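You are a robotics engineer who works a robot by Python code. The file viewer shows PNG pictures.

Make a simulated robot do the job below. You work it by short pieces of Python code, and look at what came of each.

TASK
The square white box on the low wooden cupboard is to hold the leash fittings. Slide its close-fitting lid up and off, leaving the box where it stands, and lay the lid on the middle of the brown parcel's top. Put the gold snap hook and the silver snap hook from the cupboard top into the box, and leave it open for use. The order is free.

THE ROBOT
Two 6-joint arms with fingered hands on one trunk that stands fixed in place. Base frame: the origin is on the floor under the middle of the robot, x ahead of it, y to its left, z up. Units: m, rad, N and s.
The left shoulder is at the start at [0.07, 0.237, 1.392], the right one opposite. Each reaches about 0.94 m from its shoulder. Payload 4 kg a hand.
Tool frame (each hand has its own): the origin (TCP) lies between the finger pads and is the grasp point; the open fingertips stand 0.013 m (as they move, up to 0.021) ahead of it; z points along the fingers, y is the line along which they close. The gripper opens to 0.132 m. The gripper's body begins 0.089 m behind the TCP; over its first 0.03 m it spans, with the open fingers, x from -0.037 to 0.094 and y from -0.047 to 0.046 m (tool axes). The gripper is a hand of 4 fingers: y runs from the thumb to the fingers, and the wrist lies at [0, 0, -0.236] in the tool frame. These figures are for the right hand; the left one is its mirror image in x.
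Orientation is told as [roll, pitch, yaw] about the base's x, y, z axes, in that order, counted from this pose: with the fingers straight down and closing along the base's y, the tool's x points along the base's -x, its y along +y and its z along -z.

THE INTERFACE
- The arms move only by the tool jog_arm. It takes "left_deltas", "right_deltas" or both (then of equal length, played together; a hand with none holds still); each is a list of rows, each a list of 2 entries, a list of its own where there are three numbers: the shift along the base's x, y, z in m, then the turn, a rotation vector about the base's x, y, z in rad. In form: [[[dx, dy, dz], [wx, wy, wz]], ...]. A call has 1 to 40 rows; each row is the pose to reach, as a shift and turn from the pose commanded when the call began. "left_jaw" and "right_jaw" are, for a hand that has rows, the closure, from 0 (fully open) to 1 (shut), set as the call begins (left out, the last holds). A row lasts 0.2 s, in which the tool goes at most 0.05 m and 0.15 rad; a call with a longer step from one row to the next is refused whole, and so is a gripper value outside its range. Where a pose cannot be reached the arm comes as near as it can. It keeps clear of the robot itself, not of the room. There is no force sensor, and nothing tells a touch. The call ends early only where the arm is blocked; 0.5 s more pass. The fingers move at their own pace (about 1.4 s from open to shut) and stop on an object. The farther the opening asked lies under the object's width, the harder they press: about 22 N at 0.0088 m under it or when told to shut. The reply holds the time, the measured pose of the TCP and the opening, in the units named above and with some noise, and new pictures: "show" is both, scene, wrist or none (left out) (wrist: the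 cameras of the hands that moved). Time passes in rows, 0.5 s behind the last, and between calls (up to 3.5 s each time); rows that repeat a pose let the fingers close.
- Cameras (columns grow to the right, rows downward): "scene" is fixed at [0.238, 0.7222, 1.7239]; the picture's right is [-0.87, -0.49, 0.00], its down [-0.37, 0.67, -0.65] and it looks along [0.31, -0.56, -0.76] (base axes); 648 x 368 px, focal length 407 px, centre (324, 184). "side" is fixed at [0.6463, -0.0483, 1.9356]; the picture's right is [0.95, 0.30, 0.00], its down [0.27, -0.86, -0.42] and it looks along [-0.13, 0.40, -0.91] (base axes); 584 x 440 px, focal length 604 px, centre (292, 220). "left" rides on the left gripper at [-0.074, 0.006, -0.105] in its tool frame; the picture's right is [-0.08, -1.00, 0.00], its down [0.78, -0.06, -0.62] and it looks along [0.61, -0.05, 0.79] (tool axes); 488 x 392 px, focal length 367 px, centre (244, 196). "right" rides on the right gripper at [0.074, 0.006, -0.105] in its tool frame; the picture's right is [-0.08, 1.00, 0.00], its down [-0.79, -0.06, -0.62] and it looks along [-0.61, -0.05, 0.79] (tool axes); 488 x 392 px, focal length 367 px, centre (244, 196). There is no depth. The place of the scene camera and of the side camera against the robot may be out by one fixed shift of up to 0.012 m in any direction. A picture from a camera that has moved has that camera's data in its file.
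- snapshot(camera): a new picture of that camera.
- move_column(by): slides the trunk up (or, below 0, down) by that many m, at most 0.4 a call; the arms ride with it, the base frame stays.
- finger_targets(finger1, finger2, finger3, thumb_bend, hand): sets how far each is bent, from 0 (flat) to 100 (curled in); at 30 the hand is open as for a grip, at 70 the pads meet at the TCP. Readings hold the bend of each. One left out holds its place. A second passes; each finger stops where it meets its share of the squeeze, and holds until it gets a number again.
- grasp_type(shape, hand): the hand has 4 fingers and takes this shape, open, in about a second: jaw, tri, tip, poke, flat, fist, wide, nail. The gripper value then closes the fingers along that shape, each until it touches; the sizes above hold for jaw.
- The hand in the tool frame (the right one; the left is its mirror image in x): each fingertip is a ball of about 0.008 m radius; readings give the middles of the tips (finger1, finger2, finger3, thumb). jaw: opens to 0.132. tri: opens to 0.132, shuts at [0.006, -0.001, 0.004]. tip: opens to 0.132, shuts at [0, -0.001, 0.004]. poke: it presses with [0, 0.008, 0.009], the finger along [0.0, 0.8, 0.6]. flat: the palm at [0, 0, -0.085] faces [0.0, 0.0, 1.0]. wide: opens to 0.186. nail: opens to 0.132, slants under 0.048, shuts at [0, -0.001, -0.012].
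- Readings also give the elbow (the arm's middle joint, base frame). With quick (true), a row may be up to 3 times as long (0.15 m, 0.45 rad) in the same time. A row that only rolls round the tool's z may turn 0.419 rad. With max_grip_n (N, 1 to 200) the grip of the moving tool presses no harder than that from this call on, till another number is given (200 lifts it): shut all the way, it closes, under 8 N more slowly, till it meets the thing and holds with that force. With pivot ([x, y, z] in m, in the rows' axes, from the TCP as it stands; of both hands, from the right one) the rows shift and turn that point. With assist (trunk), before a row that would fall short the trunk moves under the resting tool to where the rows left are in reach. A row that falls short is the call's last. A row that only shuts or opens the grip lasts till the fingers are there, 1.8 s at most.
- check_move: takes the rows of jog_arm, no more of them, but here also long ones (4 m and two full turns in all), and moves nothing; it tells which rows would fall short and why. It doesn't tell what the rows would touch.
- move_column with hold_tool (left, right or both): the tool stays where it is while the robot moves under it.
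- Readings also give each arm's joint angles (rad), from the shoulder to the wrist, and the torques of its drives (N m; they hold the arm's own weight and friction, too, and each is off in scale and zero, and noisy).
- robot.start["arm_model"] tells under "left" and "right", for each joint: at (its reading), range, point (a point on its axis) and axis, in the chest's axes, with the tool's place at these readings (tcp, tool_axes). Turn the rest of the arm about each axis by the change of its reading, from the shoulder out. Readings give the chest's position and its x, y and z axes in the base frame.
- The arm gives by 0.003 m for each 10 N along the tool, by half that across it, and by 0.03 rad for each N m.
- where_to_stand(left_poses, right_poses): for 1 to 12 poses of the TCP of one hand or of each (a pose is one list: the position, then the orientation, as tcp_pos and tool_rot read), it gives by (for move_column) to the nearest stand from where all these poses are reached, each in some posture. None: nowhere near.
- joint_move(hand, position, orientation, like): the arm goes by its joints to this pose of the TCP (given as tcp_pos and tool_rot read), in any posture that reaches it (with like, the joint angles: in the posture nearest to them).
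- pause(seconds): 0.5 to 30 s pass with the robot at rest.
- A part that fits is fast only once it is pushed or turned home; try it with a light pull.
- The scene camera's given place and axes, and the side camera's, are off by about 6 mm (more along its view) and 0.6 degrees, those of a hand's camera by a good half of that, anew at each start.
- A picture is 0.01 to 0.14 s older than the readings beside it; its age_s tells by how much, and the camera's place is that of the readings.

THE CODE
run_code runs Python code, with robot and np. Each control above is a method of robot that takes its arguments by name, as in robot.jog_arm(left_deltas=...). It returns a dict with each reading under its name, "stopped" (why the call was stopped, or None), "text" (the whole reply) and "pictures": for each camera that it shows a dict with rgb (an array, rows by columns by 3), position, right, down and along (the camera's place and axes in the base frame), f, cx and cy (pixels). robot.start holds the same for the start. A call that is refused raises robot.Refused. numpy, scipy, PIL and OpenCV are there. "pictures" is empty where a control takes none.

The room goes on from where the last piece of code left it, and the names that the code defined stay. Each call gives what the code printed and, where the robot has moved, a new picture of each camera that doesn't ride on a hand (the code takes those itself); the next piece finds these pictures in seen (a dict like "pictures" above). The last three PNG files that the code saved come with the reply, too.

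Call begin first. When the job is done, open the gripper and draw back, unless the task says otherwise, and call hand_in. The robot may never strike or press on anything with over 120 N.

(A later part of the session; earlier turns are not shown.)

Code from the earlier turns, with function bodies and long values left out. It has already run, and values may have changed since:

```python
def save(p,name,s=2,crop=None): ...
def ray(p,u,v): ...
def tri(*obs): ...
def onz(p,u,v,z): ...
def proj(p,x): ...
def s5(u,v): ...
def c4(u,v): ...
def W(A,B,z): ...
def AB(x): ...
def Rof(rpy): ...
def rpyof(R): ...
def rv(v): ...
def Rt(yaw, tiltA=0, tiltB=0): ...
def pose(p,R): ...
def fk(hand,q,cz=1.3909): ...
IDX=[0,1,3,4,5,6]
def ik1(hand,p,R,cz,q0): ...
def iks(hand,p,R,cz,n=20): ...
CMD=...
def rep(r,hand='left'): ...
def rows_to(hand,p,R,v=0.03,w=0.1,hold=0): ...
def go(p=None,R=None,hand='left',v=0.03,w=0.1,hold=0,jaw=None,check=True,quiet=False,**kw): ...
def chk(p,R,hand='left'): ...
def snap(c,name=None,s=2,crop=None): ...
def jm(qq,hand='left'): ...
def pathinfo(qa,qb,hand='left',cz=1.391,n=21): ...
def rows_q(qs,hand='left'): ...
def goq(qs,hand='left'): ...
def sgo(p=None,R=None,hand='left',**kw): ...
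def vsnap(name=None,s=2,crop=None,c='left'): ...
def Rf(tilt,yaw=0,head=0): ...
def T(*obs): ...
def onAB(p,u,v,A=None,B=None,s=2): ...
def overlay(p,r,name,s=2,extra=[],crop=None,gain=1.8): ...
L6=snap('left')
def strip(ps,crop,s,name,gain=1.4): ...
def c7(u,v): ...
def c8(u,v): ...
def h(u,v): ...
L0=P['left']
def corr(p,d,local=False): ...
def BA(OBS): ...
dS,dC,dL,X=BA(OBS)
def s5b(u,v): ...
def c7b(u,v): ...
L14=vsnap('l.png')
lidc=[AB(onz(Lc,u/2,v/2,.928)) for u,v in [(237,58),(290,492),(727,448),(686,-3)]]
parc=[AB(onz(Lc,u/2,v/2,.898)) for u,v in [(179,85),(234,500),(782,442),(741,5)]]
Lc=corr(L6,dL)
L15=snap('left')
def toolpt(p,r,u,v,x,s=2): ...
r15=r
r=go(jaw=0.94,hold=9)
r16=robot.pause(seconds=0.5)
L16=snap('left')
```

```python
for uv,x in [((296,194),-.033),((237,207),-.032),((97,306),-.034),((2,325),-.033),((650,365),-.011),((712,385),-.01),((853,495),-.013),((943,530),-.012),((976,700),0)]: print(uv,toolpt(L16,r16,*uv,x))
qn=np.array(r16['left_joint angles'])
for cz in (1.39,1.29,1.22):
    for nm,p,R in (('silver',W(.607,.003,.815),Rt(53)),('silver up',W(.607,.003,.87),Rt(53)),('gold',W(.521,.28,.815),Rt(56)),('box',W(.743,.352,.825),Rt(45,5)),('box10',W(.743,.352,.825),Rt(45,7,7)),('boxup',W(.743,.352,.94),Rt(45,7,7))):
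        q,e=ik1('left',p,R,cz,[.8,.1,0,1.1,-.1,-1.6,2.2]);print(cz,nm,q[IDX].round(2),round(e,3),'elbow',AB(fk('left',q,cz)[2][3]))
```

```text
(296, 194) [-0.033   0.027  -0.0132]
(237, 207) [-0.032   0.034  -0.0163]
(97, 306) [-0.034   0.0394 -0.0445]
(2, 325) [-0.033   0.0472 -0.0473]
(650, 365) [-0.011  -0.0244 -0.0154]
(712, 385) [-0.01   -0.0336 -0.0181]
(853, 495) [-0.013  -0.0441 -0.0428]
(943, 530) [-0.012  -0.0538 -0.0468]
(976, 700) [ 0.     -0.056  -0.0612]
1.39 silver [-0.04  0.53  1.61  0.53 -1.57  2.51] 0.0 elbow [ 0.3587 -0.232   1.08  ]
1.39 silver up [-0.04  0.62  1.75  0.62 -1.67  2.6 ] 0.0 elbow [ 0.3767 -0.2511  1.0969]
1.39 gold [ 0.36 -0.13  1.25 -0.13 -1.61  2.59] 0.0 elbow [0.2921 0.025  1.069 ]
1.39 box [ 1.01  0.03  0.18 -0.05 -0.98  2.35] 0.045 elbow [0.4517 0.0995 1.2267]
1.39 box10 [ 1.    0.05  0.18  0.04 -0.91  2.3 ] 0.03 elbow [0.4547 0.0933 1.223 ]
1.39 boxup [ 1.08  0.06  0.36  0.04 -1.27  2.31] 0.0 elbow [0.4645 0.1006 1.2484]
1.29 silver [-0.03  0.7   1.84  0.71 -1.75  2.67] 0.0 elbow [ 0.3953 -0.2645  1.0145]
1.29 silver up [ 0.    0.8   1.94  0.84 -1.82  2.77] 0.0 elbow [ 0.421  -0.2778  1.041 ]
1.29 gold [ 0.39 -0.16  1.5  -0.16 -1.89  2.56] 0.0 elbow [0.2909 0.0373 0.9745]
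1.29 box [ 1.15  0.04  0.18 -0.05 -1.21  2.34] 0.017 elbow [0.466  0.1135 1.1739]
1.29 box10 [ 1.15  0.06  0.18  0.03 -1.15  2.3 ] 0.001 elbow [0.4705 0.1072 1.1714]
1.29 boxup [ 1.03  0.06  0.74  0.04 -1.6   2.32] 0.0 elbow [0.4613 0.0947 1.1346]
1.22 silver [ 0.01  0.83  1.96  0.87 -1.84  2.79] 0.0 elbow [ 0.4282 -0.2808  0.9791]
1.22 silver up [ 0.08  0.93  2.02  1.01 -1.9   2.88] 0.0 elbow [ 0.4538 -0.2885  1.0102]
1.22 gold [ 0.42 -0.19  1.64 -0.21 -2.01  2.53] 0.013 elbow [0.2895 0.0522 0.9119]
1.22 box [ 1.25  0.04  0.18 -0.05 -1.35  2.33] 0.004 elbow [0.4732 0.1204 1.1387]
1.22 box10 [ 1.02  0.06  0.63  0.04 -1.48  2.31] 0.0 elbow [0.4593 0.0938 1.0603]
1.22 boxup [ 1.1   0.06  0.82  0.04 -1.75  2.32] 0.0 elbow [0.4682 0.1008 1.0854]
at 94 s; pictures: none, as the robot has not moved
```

```python
r=sgo(W(.59,.03,0.92),Rt(-40,0),v=0.02,w=0.12,jaw=0.62)
r=sgo(W(.604,.004,0.88),Rt(-127,0),v=0.02,w=0.12);print(r['left_fingertips'])
r17=robot.pause(seconds=0.5);L17=snap('left');overlay(L17,r17,'l.png',gain=1.3)
```

```text
t 96.9 stop None | AB [0.5891 0.0286 0.9193] err [-0.0009 -0.0014 -0.0007] rot err [ 0.004 -0.     0.001] gap 0.0489 cz 1.3899
   q [-0.002, 0.6, 0.0, 1.885, 0.621, -1.826, 1.054] tau [7.21, 10.16, -0.26, 6.2, -0.03, 0.04, -0.1] elbow [ 0.3821 -0.2352  1.0957]
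t 100.0 stop None | AB [0.6037 0.0031 0.8812] err [-0.0003 -0.0009  0.0012] rot err [-0.001  0.004  0.002] gap 0.0489 cz 1.3899
   q [-0.045, 0.632, 0.0, 1.785, 0.639, -1.702, -0.517] tau [6.47, 11.2, -0.24, 5.82, -0.02, 0.14, -0.02] elbow [ 0.3801 -0.2571  1.1018]
[[-0.0229, 0.0328, 0.005], [-0.0001, 0.0324, 0.006], [0.0231, 0.033, 0.0062], [-0.0002, -0.0342, 0.0046]]
at 100 s; pictures: scene, side, l.png
```

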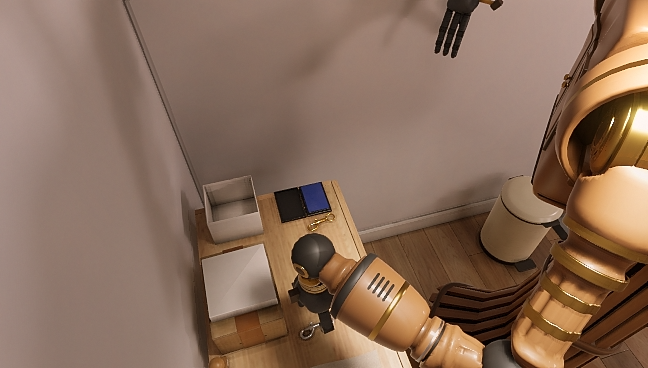

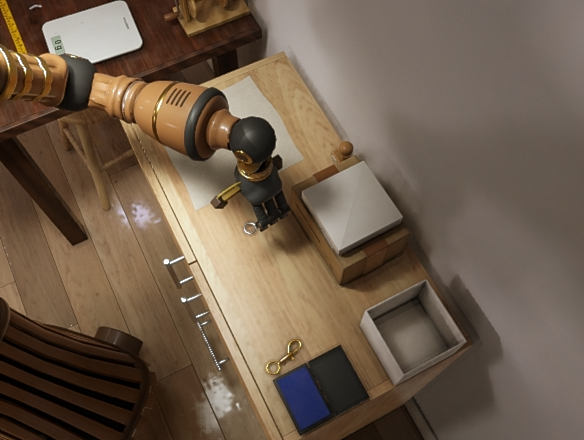

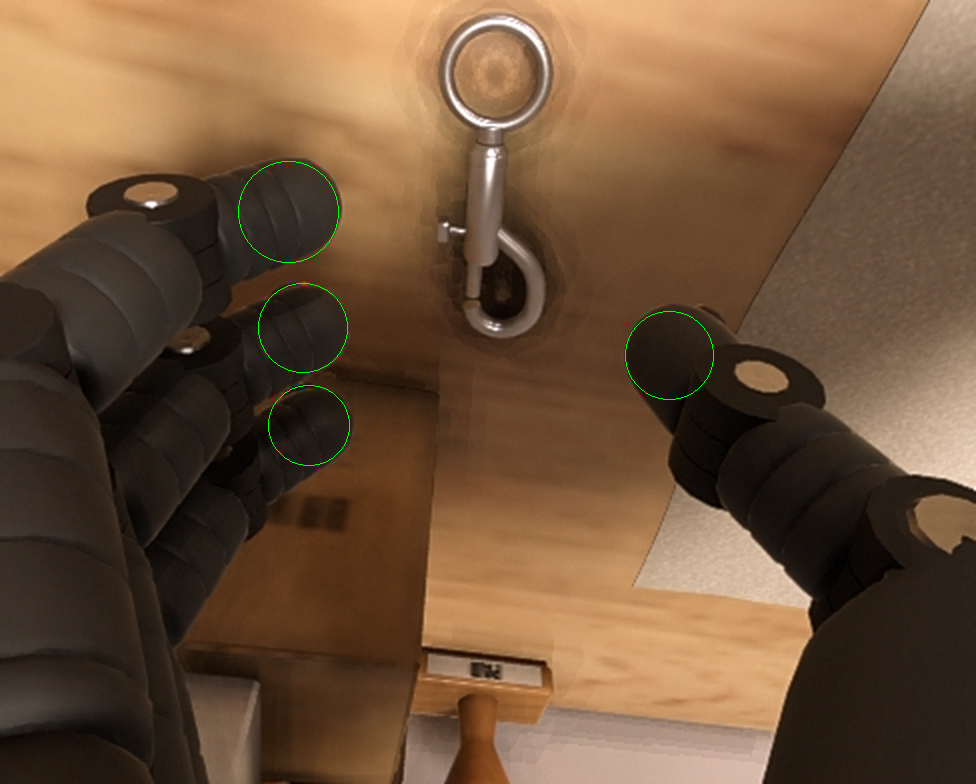

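```python
Lc=corr(L17,dL)
print('ring',AB(tri((Lc,496/2,73/2),(corr(L14,dL),335/2,653/2),(corr(L0,dL),298.5,35))[0]))
print('knob',tri((Lc,444/2,231/2),(corr(L14,dL),336/2,575/2)))
for n,uv in dict(ring=(496,73),ringL=(440,70),ringR=(552,76),shaftL=(469,180),shaftR=(504,183),s0=(490,148),s1=(481,262),knob=(437,231),loopR=(547,290),join=(500,228),tip=(500,339)).items(): print(n,AB(onz(Lc,uv[0]/2,uv[1]/2,.806)))
```

```text
ring [0.5771 0.0077 0.8031]
knob (array([0.4455, 0.4276, 0.8064]), [0.0011, 0.0011])
ring [0.5758 0.0091 0.806 ]
ringL [0.5779 0.0218 0.806 ]
ringR [ 0.5736 -0.0037  0.806 ]
shaftL [0.6021 0.0101 0.806 ]
shaftR [0.601  0.0013 0.806 ]
s0 [0.5931 0.0067 0.806 ]
s1 [0.6239 0.0023 0.806 ]
knob [0.6174 0.0156 0.806 ]
loopR [ 0.6284 -0.0175  0.806 ]
join [ 0.6131 -0.0005  0.806 ]
tip [ 0.6471 -0.0083  0.806 ]
at 100 s; pictures: none, as the robot has not moved
```

```python
r=sgo(W(.603,.0060,0.825),v=0.008,hold=1)
def feel(zs,thr=0.0015):
    out=[]
    for z in zs:
        p=CMD['left'][0].copy();p[2]=z
        r=go(p,v=0.002,hold=1,quiet=True);e=r['left_tcp_pos'][2]-z
        print(z,round(e,4),r['left_joint torques'][:4],[f[2] for f in r['left_fingertips']])
        if e>thr: break
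    return r
r=feel([0.820,0.818,0.817,0.816,0.815,0.814,0.813,0.812,0.811])
r18=robot.pause(seconds=0.5);rep(r18);L18=snap('left');overlay(L18,r18,'l.png',gain=1.5)
```

```text
t 102.2 stop None | AB [0.6038 0.0046 0.8238] err [ 0.0008 -0.0014 -0.0012] rot err [-0.002  0.004  0.004] gap 0.0489 cz 1.3899
   q [-0.044, 0.536, 0.0, 1.644, 0.536, -1.595, -0.604] tau [6.33, 10.77, -0.27, 6.97, 0.06, 0.1, 0.0] elbow [ 0.3604 -0.234   1.0791]
0.82 0.0 [6.57, 10.23, -0.14, 6.49] [0.005, 0.006, 0.0062, 0.0046]
0.818 0.0004 [6.66, 10.11, -0.23, 6.49] [0.005, 0.006, 0.0062, 0.0046]
0.817 0.0 [6.16, 11.11, -0.21, 6.5] [0.005, 0.006, 0.0062, 0.0046]
0.816 0.0 [6.71, 10.06, -0.22, 6.43] [0.005, 0.006, 0.0062, 0.0046]
0.815 0.0003 [6.65, 10.29, -0.13, 6.68] [0.005, 0.006, 0.0062, 0.0046]
0.814 0.0012 [6.4, 10.04, -0.22, 6.37] [0.005, 0.006, 0.0047, 0.0046]
0.813 0.0019 [6.03, 9.28, -0.2, 5.65] [0.005, 0.0048, 0.0047, 0.0046]
t 107.3 stop None | AB [0.602  0.0054 0.8149] err [-0.001  -0.0006  0.0019] rot err [-0.001 -0.     0.006] gap 0.0492 cz 1.3899
   q [-0.045, 0.522, 0.0, 1.623, 0.522, -1.573, -0.614] tau [5.92, 9.74, -0.06, 5.78, 0.09, 0.0, -0.09] elbow [ 0.3528 -0.2346  1.0774]
at 107 s; pictures: scene, side, l.png
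```

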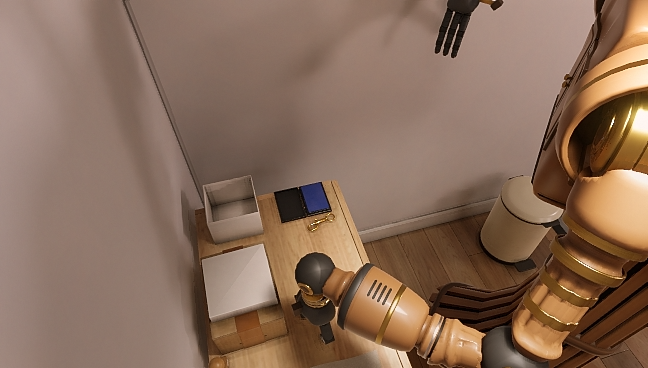

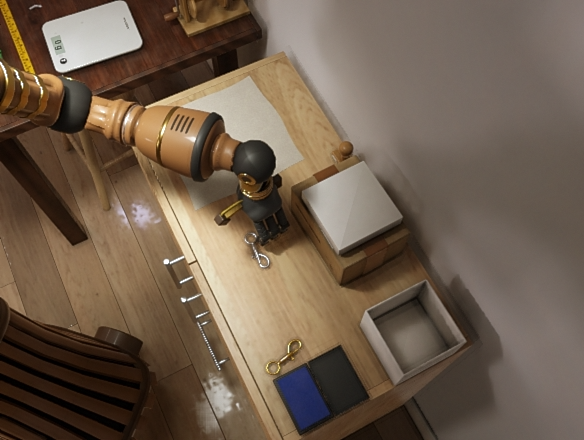

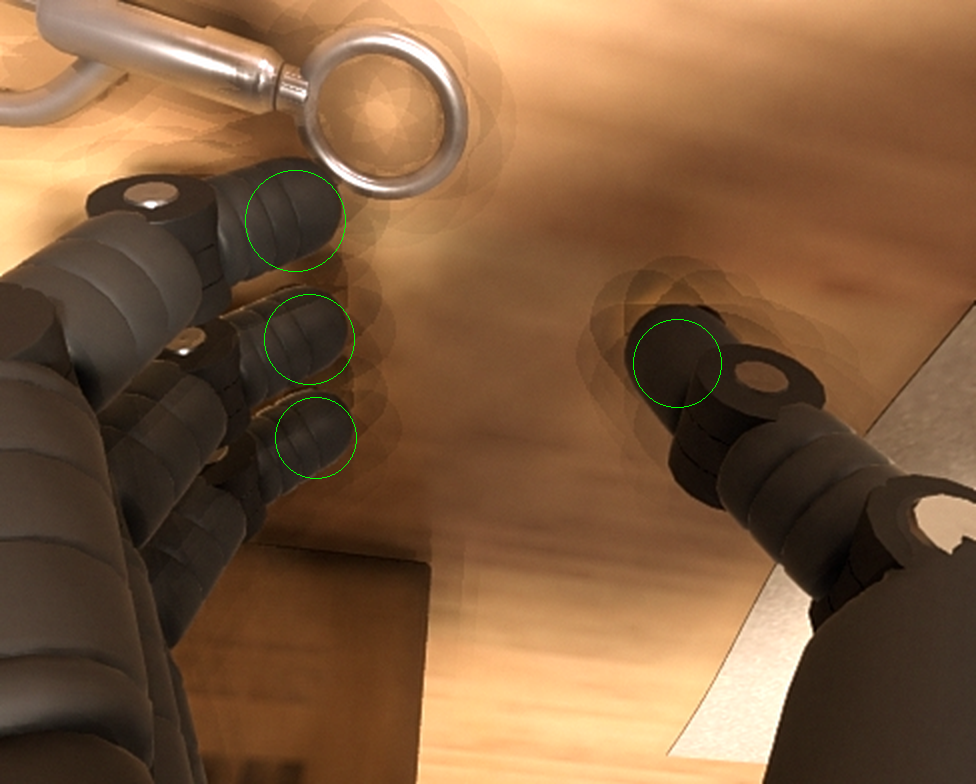

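```python
ps=[snap('side')]
robot.pause(seconds=1.0);ps.append(snap('side'))
r=go(W(.603,.006,0.83),v=0.003,hold=1);ps.append(snap('side'));La=snap('left')
r=go(W(.59,.02,0.89),v=0.008,hold=1);ps.append(snap('side'))
r19=robot.pause(seconds=1.0);L19=snap('left');overlay(L19,r19,'l.png',gain=1.3);ps.append(snap('side'))
strip(ps,(225,195,295,280),4.4,'s.png',1.1)
```

```text
t 109.8 stop None | AB [0.6017 0.0037 0.8297] err [-0.0013 -0.0023 -0.0003] rot err [-0.     0.001  0.006] gap 0.0496 cz 1.3899
   q [-0.049, 0.548, 0.0, 1.665, 0.548, -1.606, -0.592] tau [6.07, 10.82, -0.03, 6.44, 0.07, 0.01, -0.08] elbow [ 0.3635 -0.2381  1.084 ]
t 111.8 stop None | AB [0.5894 0.0185 0.8908] err [-0.0006 -0.0015  0.0008] rot err [-0.001  0.004  0.006] gap 0.0496 cz 1.3899
   q [-0.037, 0.59, 0.0, 1.836, 0.6, -1.758, -0.492] tau [6.09, 11.11, -0.29, 6.47, 0.14, -0.03, -0.03] elbow [ 0.372  -0.2447  1.0915]
at 113 s; pictures: scene, side, l.png, s.png
```

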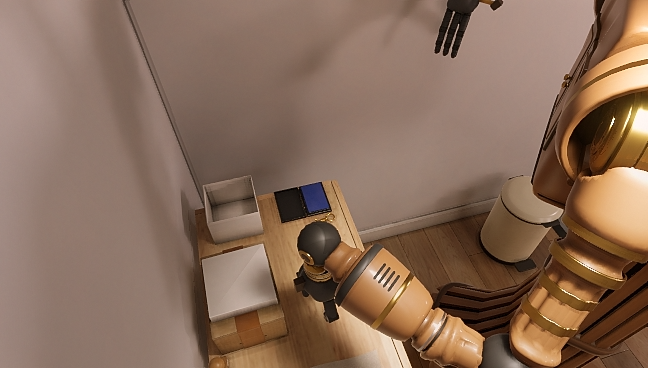

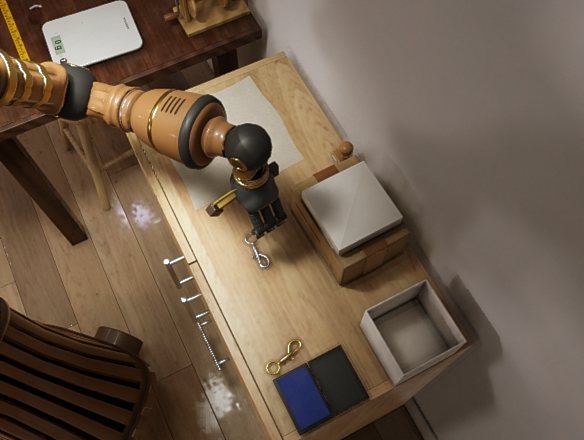

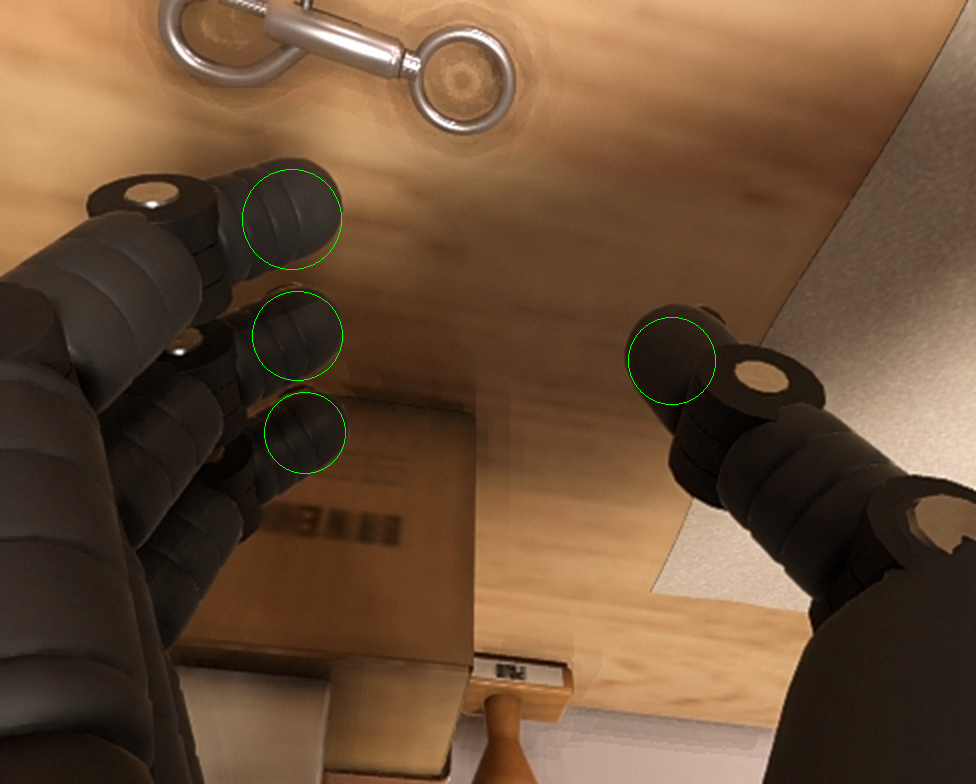

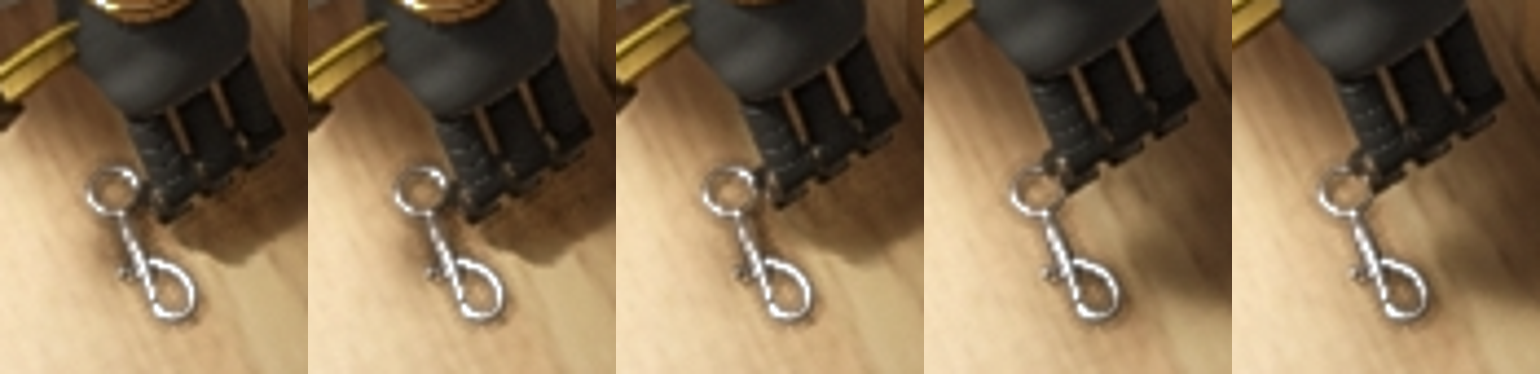

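```python
Lc=corr(L19,dL)
for n,uv in dict(ring=(462,80),s0=(398,60),s1=(270,21),loop=(240,86),join=(295,52)).items(): print(n,AB(onz(Lc,uv[0]/2,uv[1]/2,.805)))
s0=onz(Lc,398/2,60/2,.805);s1=onz(Lc,270/2,21/2,.805);d=s1-s0;yaw=np.degrees(np.arctan2(d[1],d[0]));print(yaw)
pin=s0+d/np.linalg.norm(d)*0.010;print(AB(pin))
r=sgo([pin[0],pin[1],0.87],Rt(yaw),v=0.02,w=0.12,jaw=0.55);print(r['left_fingertips'])
r20=robot.pause(seconds=0.5);L20=snap('left');overlay(L20,r20,'l.png',gain=1.3)
```

```text
ring [0.5669 0.0305 0.805 ]
s0 [0.5656 0.0465 0.805 ]
s1 [0.5636 0.0768 0.805 ]
loop [0.5798 0.0834 0.805 ]
join [0.5691 0.0707 0.805 ]
-48.86725778267339
[0.5649 0.0564 0.805 ]
t 115.6 stop None | AB [0.5655 0.0551 0.8706] err [ 0.0005 -0.0014  0.0006] rot err [ 0.004 -0.002 -0.003] gap 0.0582 cz 1.3899
   q [-0.009, 0.415, 0.0, 1.817, 0.421, -1.785, 0.815] tau [7.08, 7.54, -0.24, 6.67, 0.11, -0.05, -0.09] elbow [ 0.3392 -0.2026  1.0595]
[[-0.0233, 0.037, 0.0049], [0.0, 0.0372, 0.005], [0.0233, 0.0374, 0.0046], [0.0002, -0.039, 0.0034]]
at 116 s; pictures: scene, side, l.png
```

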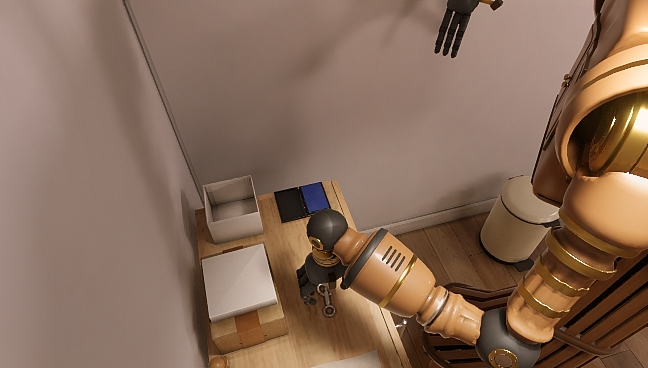

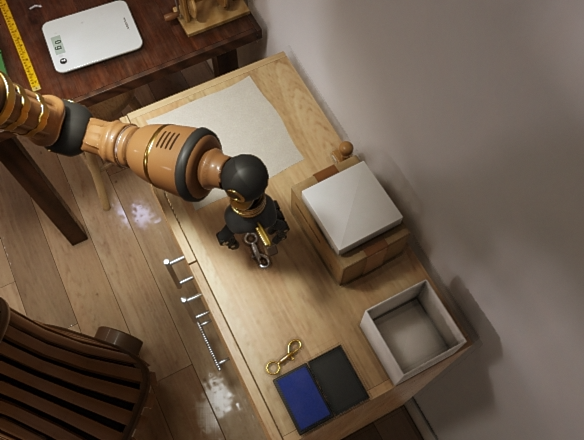

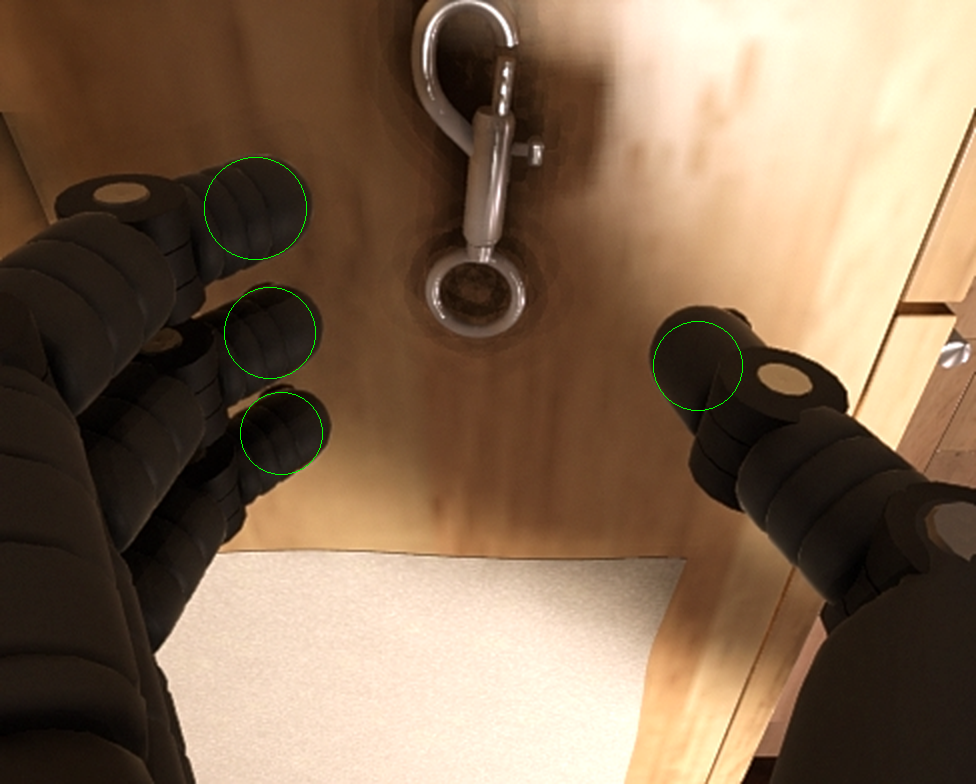

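```python
Lc=corr(L20,dL)
s0=onz(Lc,482/2,243/2,.805);s1=onz(Lc,495/2,112/2,.805);print(AB(s0),AB(s1))
d=(s1-s0)/np.linalg.norm(s1-s0);pin=s0+d*0.010;print(AB(pin),np.degrees(np.arctan2(d[1],d[0])))
Ry=CMD['left'][1][:,1];tgt=pin+Ry*0.003
ps=[]
for z in (0.85,0.835,0.824,0.8155):
    r=go([tgt[0],tgt[1],z],v=0.004,hold=1);ps.append(snap('left'))
strip(ps,(100,0,400,260),1.3,'s.png',1.3)
r21=robot.pause(seconds=0.5);L21=snap('left');overlay(L21,r21,'l.png',gain=1.5)
```

```text
[0.5667 0.045  0.805 ] [0.5638 0.0769 0.805 ]
[0.5658 0.055  0.805 ] -50.33215888165953
t 117.5 stop None | AB [0.5694 0.0547 0.8519] err [ 0.0006 -0.0005  0.0019] rot err [ 0.001  0.002 -0.004] gap 0.0582 cz 1.3899
   q [-0.005, 0.401, 0.0, 1.759, 0.405, -1.738, 0.787] tau [7.1, 7.45, -0.06, 7.17, -0.04, 0.05, -0.07] elbow [ 0.3364 -0.1968  1.0618]
t 118.8 stop None | AB [0.5686 0.0544 0.8342] err [-0.0002 -0.0008 -0.0008] rot err [ 0.003  0.003 -0.004] gap 0.0582 cz 1.3899
   q [-0.01, 0.382, 0.0, 1.719, 0.382, -1.7, 0.77] tau [6.48, 7.09, -0.1, 7.4, -0.01, 0.16, -0.03] elbow [ 0.3312 -0.1947  1.0566]
t 119.8 stop None | AB [0.568  0.0561 0.8253] err [-0.0008  0.0009  0.0013] rot err [ 0.001  0.002 -0.004] gap 0.0582 cz 1.3899
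   q [-0.009, 0.368, 0.0, 1.691, 0.368, -1.676, 0.756] tau [6.57, 7.92, -0.19, 7.01, 0.01, 0.15, -0.08] elbow [ 0.3265 -0.1876  1.0535]
t 120.9 stop None | AB [0.5686 0.0548 0.8152] err [-0.0002 -0.0004 -0.0003] rot err [ 0.003  0.003 -0.004] gap 0.0582 cz 1.3899
   q [-0.01, 0.361, 0.0, 1.669, 0.36, -1.651, 0.747] tau [7.15, 6.73, -0.15, 7.13, 0.02, 0.07, -0.09] elbow [ 0.3268 -0.1898  1.0518]
at 121 s; pictures: scene, side, s.png, l.png
```

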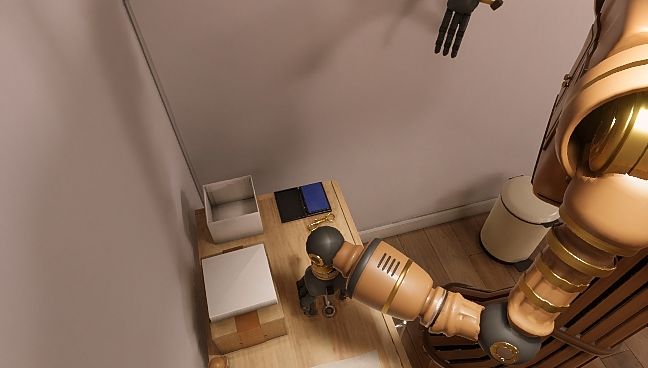

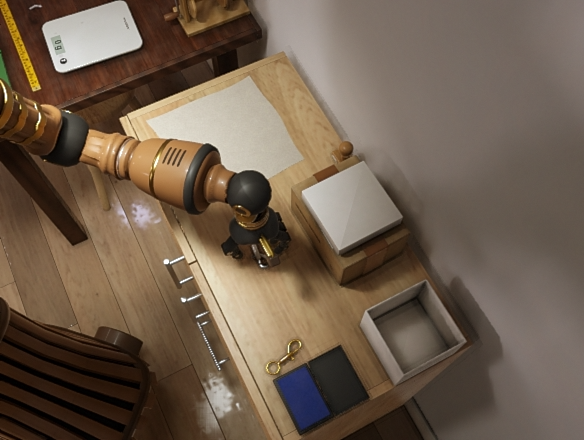

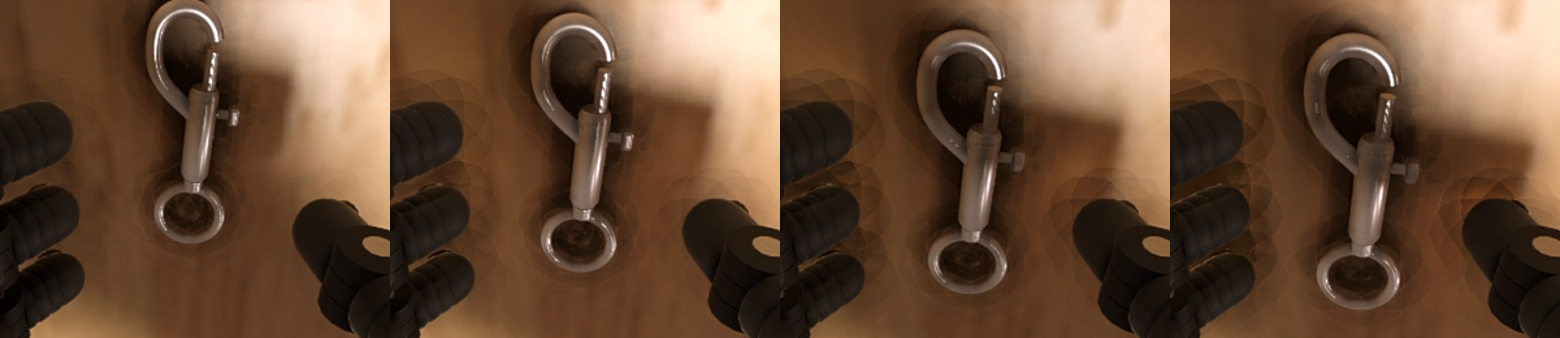

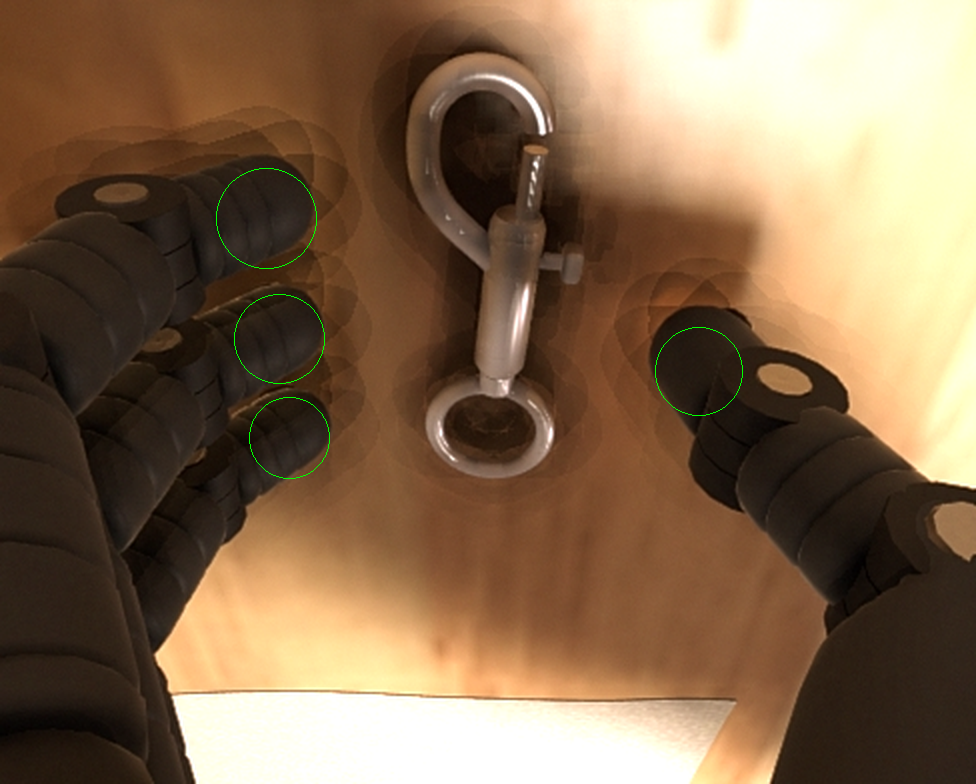

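```python
r=go(jaw=1.0,hold=12,max_grip_n=5);print(r['left_fingertips'],r['left_bend'])
r22=robot.pause(seconds=0.5);rep(r22);L22=snap('left');overlay(L22,r22,'l.png',gain=1.8)
```

```text
t 125.8 stop None | AB [0.5679 0.0552 0.8171] err [-0.0009  0.      0.0016] rot err [ 0.003  0.003 -0.004] gap 0.0052 cz 1.3899
   q [-0.01, 0.361, 0.0, 1.67, 0.36, -1.655, 0.749] tau [6.24, 6.75, -0.16, 6.37, 0.05, 0.14, -0.06] elbow [ 0.3268 -0.1898  1.0518]
[[-0.0231, 0.0142, 0.0062], [0.0, 0.0101, 0.0051], [0.0228, 0.0165, 0.0061], [0.0, -0.012, 0.0044]] [66.0, 68.0, 65.0, 70.0]
t 126.3 stop None | AB [0.5679 0.0552 0.8171] err [-0.0009  0.      0.0016] rot err [ 0.003  0.003 -0.004] gap 0.0053 cz 1.3899
   q [-0.01, 0.361, 0.0, 1.67, 0.358, -1.655, 0.749] tau [6.18, 6.53, -0.18, 6.43, 0.03, 0.08, -0.06] elbow [ 0.3268 -0.1898  1.0518]
at 126 s; pictures: scene, side, l.png
```

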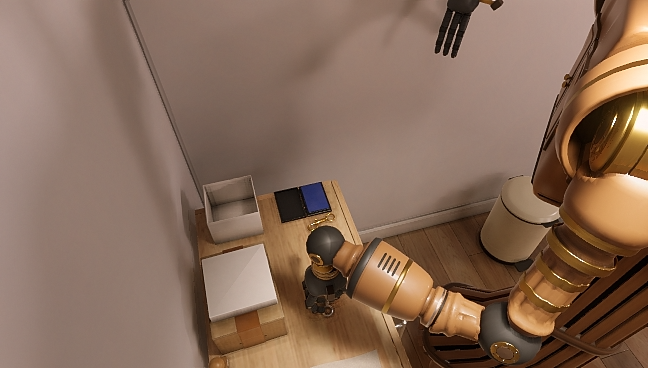

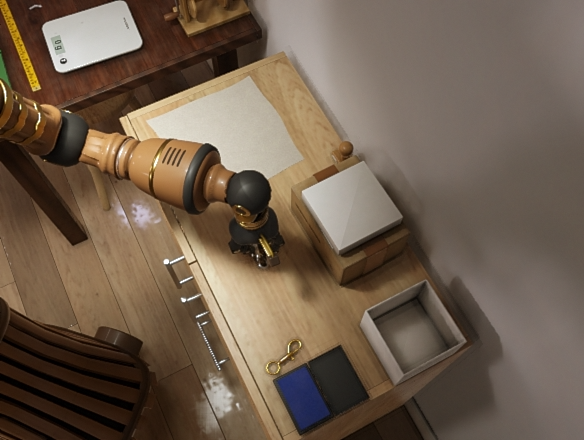

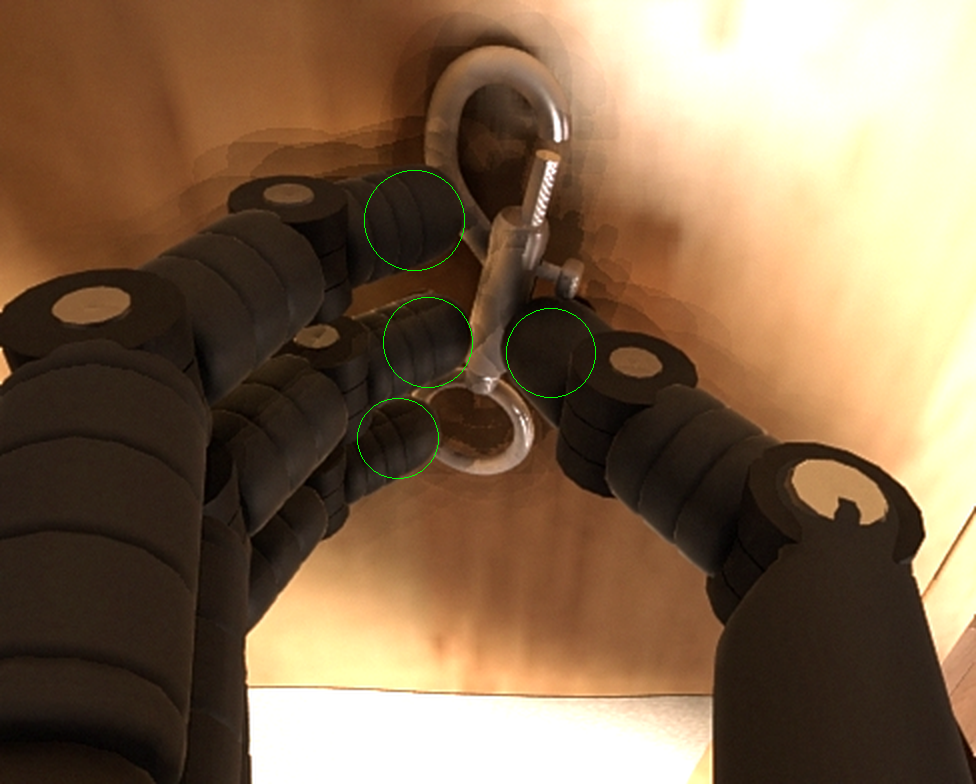

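```python
r=go(CMD['left'][0]+[0,0,0.017],v=0.002,hold=1);print(r['left_fingertips'])
La=snap('left')
r23=robot.pause(seconds=3);rep(r23);L23=snap('left');overlay(L23,r23,'l.png',gain=1.8)
strip([L22,La,L23],(170,0,330,260),3,'s.png',1.6)
```

```text
t 128.7 stop None | AB [0.5692 0.0532 0.8341] err [ 0.0003 -0.002   0.0016] rot err [ 0.003  0.003 -0.004] gap 0.0001 cz 1.3899
   q [-0.012, 0.382, 0.0, 1.717, 0.382, -1.695, 0.768] tau [7.12, 7.93, -0.08, 6.95, 0.05, 0.04, -0.04] elbow [ 0.3296 -0.1928  1.0582]
[[-0.0233, 0.0034, 0.0046], [-0.0003, 0.0073, 0.0061], [0.0225, 0.0047, 0.0048], [-0.0002, -0.0062, 0.0045]]
t 132.0 stop None | AB [0.5693 0.0532 0.834 ] err [ 0.0005 -0.002   0.0015] rot err [ 0.003  0.003 -0.004] gap 0.0001 cz 1.3899
   q [-0.012, 0.382, 0.0, 1.717, 0.382, -1.695, 0.768] tau [6.8, 7.51, -0.05, 7.15, 0.04, 0.05, -0.06] elbow [ 0.3296 -0.1928  1.0582]
at 132 s; pictures: scene, side, l.png, s.png
```

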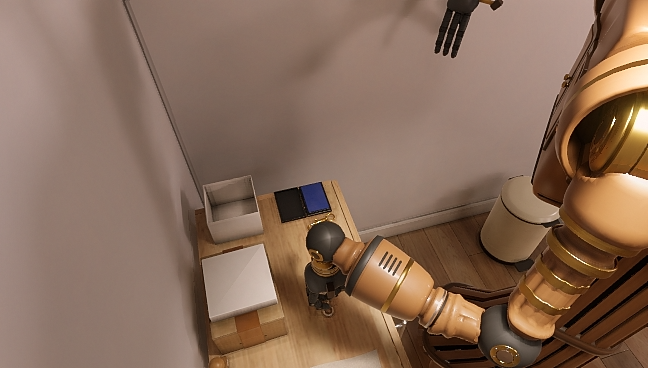

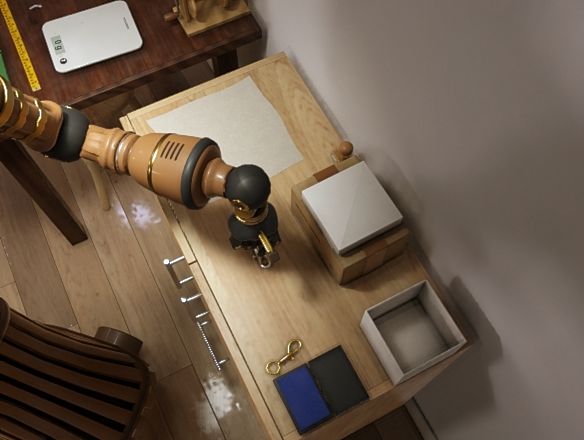

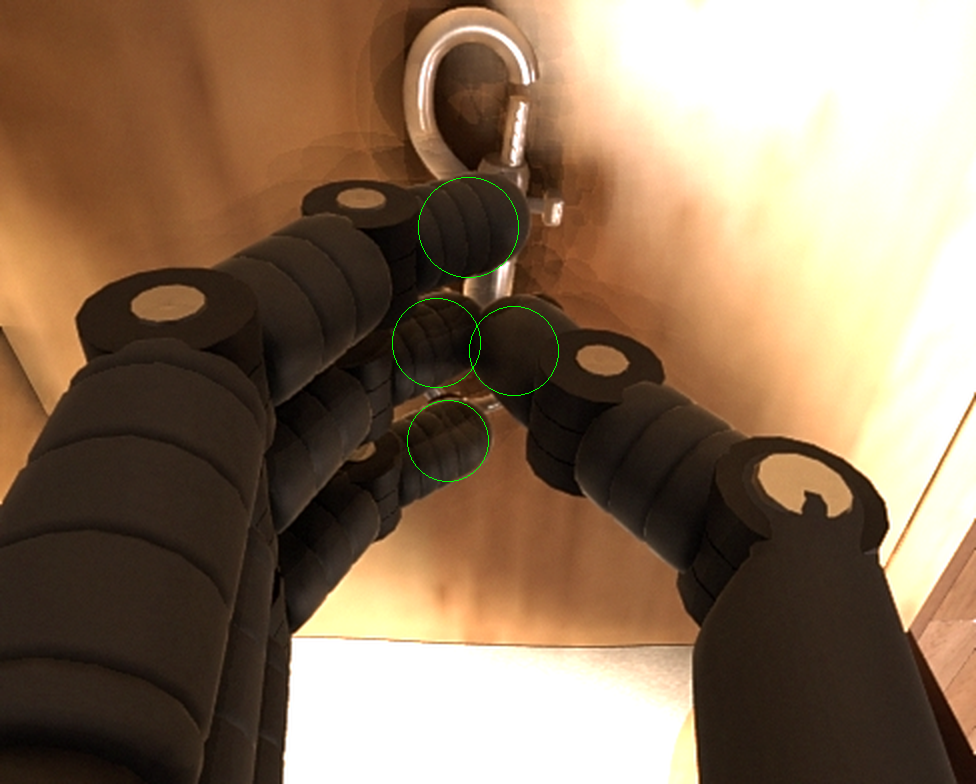

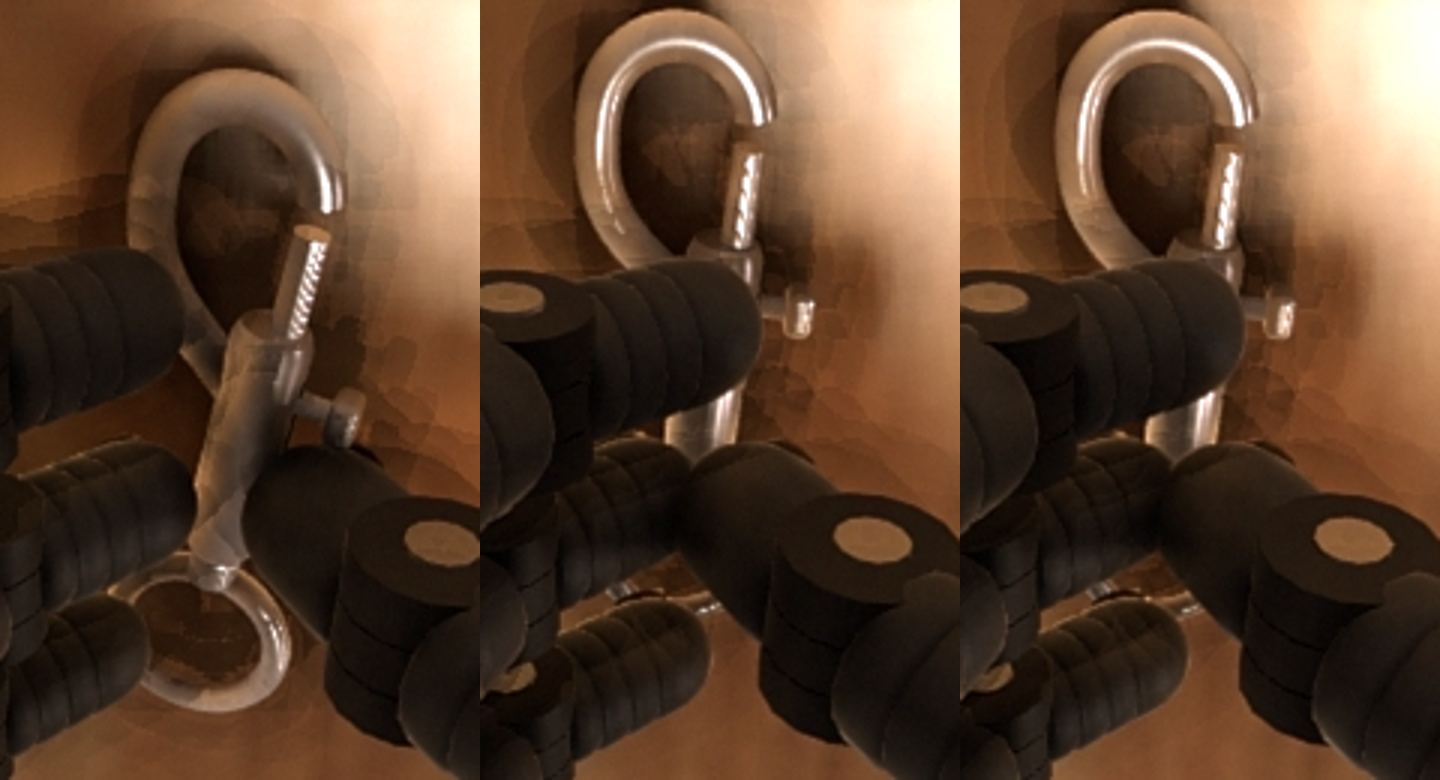

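```python
p=CMD['left'][0].copy();p[2]=0.865
r=sgo(p,v=0.008)
r=sgo(W(.562,.055,.865),Rt(-140),w=0.14,quiet=True)
r=sgo(W(.565,.055,.865),Rt(-230),w=0.14)
r=robot.grasp_type(shape='nail',hand='left')
r=go(jaw=0.83,hold=8,max_grip_n=20);print(r['left_fingertips'],r['left_bend'],r['left_finger_gap'])
r24=robot.pause(seconds=0.5);L24=snap('left');overlay(L24,r24,'l.png',gain=1.5)
```

```text
t 135.8 stop None | AB [0.5684 0.0543 0.8662] err [-0.0004 -0.0009  0.0012] rot err [ 0.002  0.001 -0.004] gap 0.0001 cz 1.3899
   q [-0.003, 0.414, 0.0, 1.796, 0.421, -1.773, 0.805] tau [7.16, 7.74, -0.05, 6.7, 0.06, -0.03, -0.04] elbow [ 0.3411 -0.1986  1.065 ]
t 141.9 stop None | AB [0.5646 0.0539 0.8649] err [-0.0004 -0.0011 -0.0001] rot err [-0.001  0.002 -0.006] gap 0.0001 cz 1.3899
   q [-0.01, 0.415, 0.0, 1.801, 0.424, -1.775, -2.354] tau [6.42, 8.09, -0.01, 6.95, 0.1, 0.07, -0.04] elbow [ 0.3379 -0.2008  1.063 ]
t 147.1 stop None | AB [0.5646 0.0539 0.8648] err [-0.0004 -0.0011 -0.0002] rot err [ 0.     0.004 -0.003] gap 0.0223 cz 1.3899
   q [-0.01, 0.415, 0.0, 1.803, 0.424, -1.775, -2.351] tau [6.73, 7.86, -0.19, 7.0, 0.06, -0.05, -0.05] elbow [ 0.3379 -0.2008  1.063 ]
[[-0.0232, 0.1021, -0.012], [0.0001, 0.0188, -0.0113], [0.0235, 0.1018, -0.0121], [0.0007, -0.021, -0.0113]] [1.0, 69.0, 1.0, 52.0] 0.0223
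at 148 s; pictures: scene, side, l.png
```

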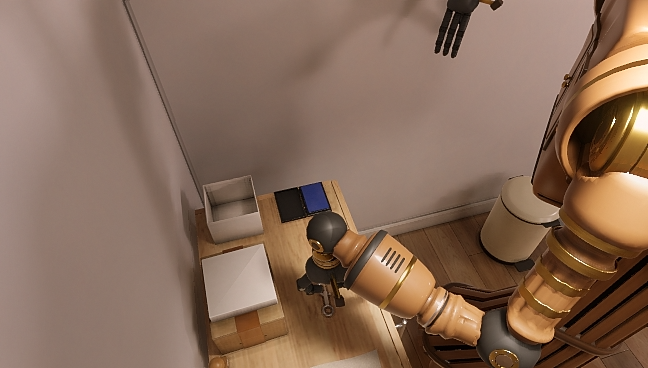

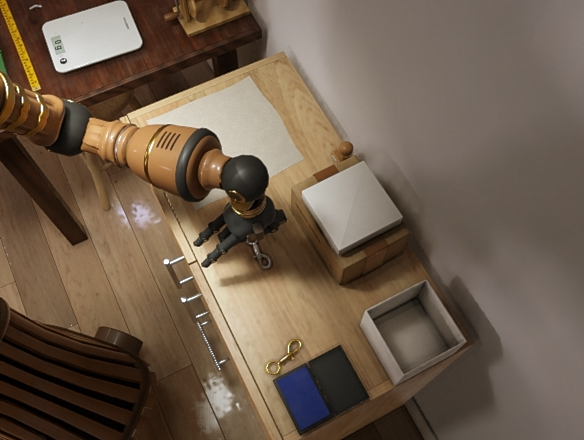

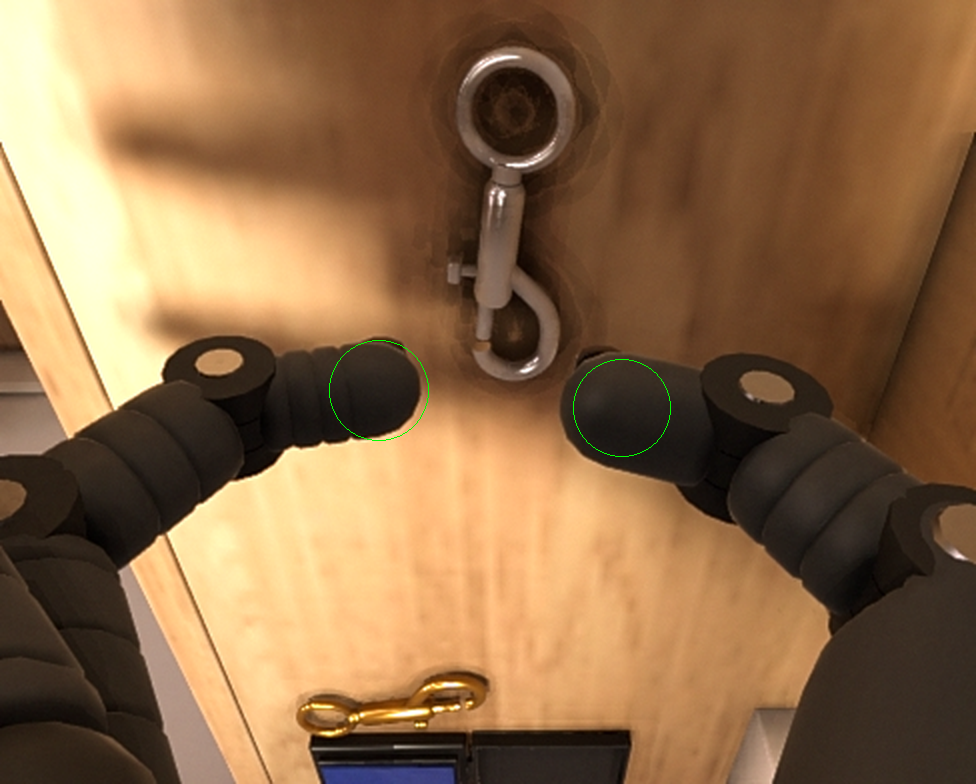

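```python
Lc=corr(L24,dL)
s0=onz(Lc,505/2,183/2,.805);s1=onz(Lc,492/2,305/2,.805);print(AB(s0),AB(s1),AB(onz(Lc,452/2,271/2,.805)))
d=(s1-s0)/np.linalg.norm(s1-s0);pin=s0+d*0.012;print(AB(pin),np.degrees(np.arctan2(d[1],d[0])))
Ry=CMD['left'][1][:,1];tgt=pin+Ry*0.0005
r=go([tgt[0],tgt[1],0.82],v=0.006,hold=1)
r25=robot.pause(seconds=0.5);L25=snap('left');overlay(L25,r25,'l.png',gain=1.5,extra=[pin])
```

```text
[0.5662 0.0466 0.805 ] [0.5629 0.0791 0.805 ] [0.553  0.0691 0.805 ]
[0.565  0.0585 0.805 ] -50.846511272588906
t 149.6 stop None | AB [0.5633 0.058  0.822 ] err [-0.0012 -0.0005  0.002 ] rot err [ 0.001  0.005 -0.003] gap 0.0223 cz 1.3899
   q [-0.012, 0.356, 0.0, 1.688, 0.358, -1.672, -2.405] tau [7.12, 6.81, -0.16, 7.04, -0.04, 0.0, -0.08] elbow [ 0.3253 -0.1855  1.0535]
at 150 s; pictures: scene, side, l.png
```

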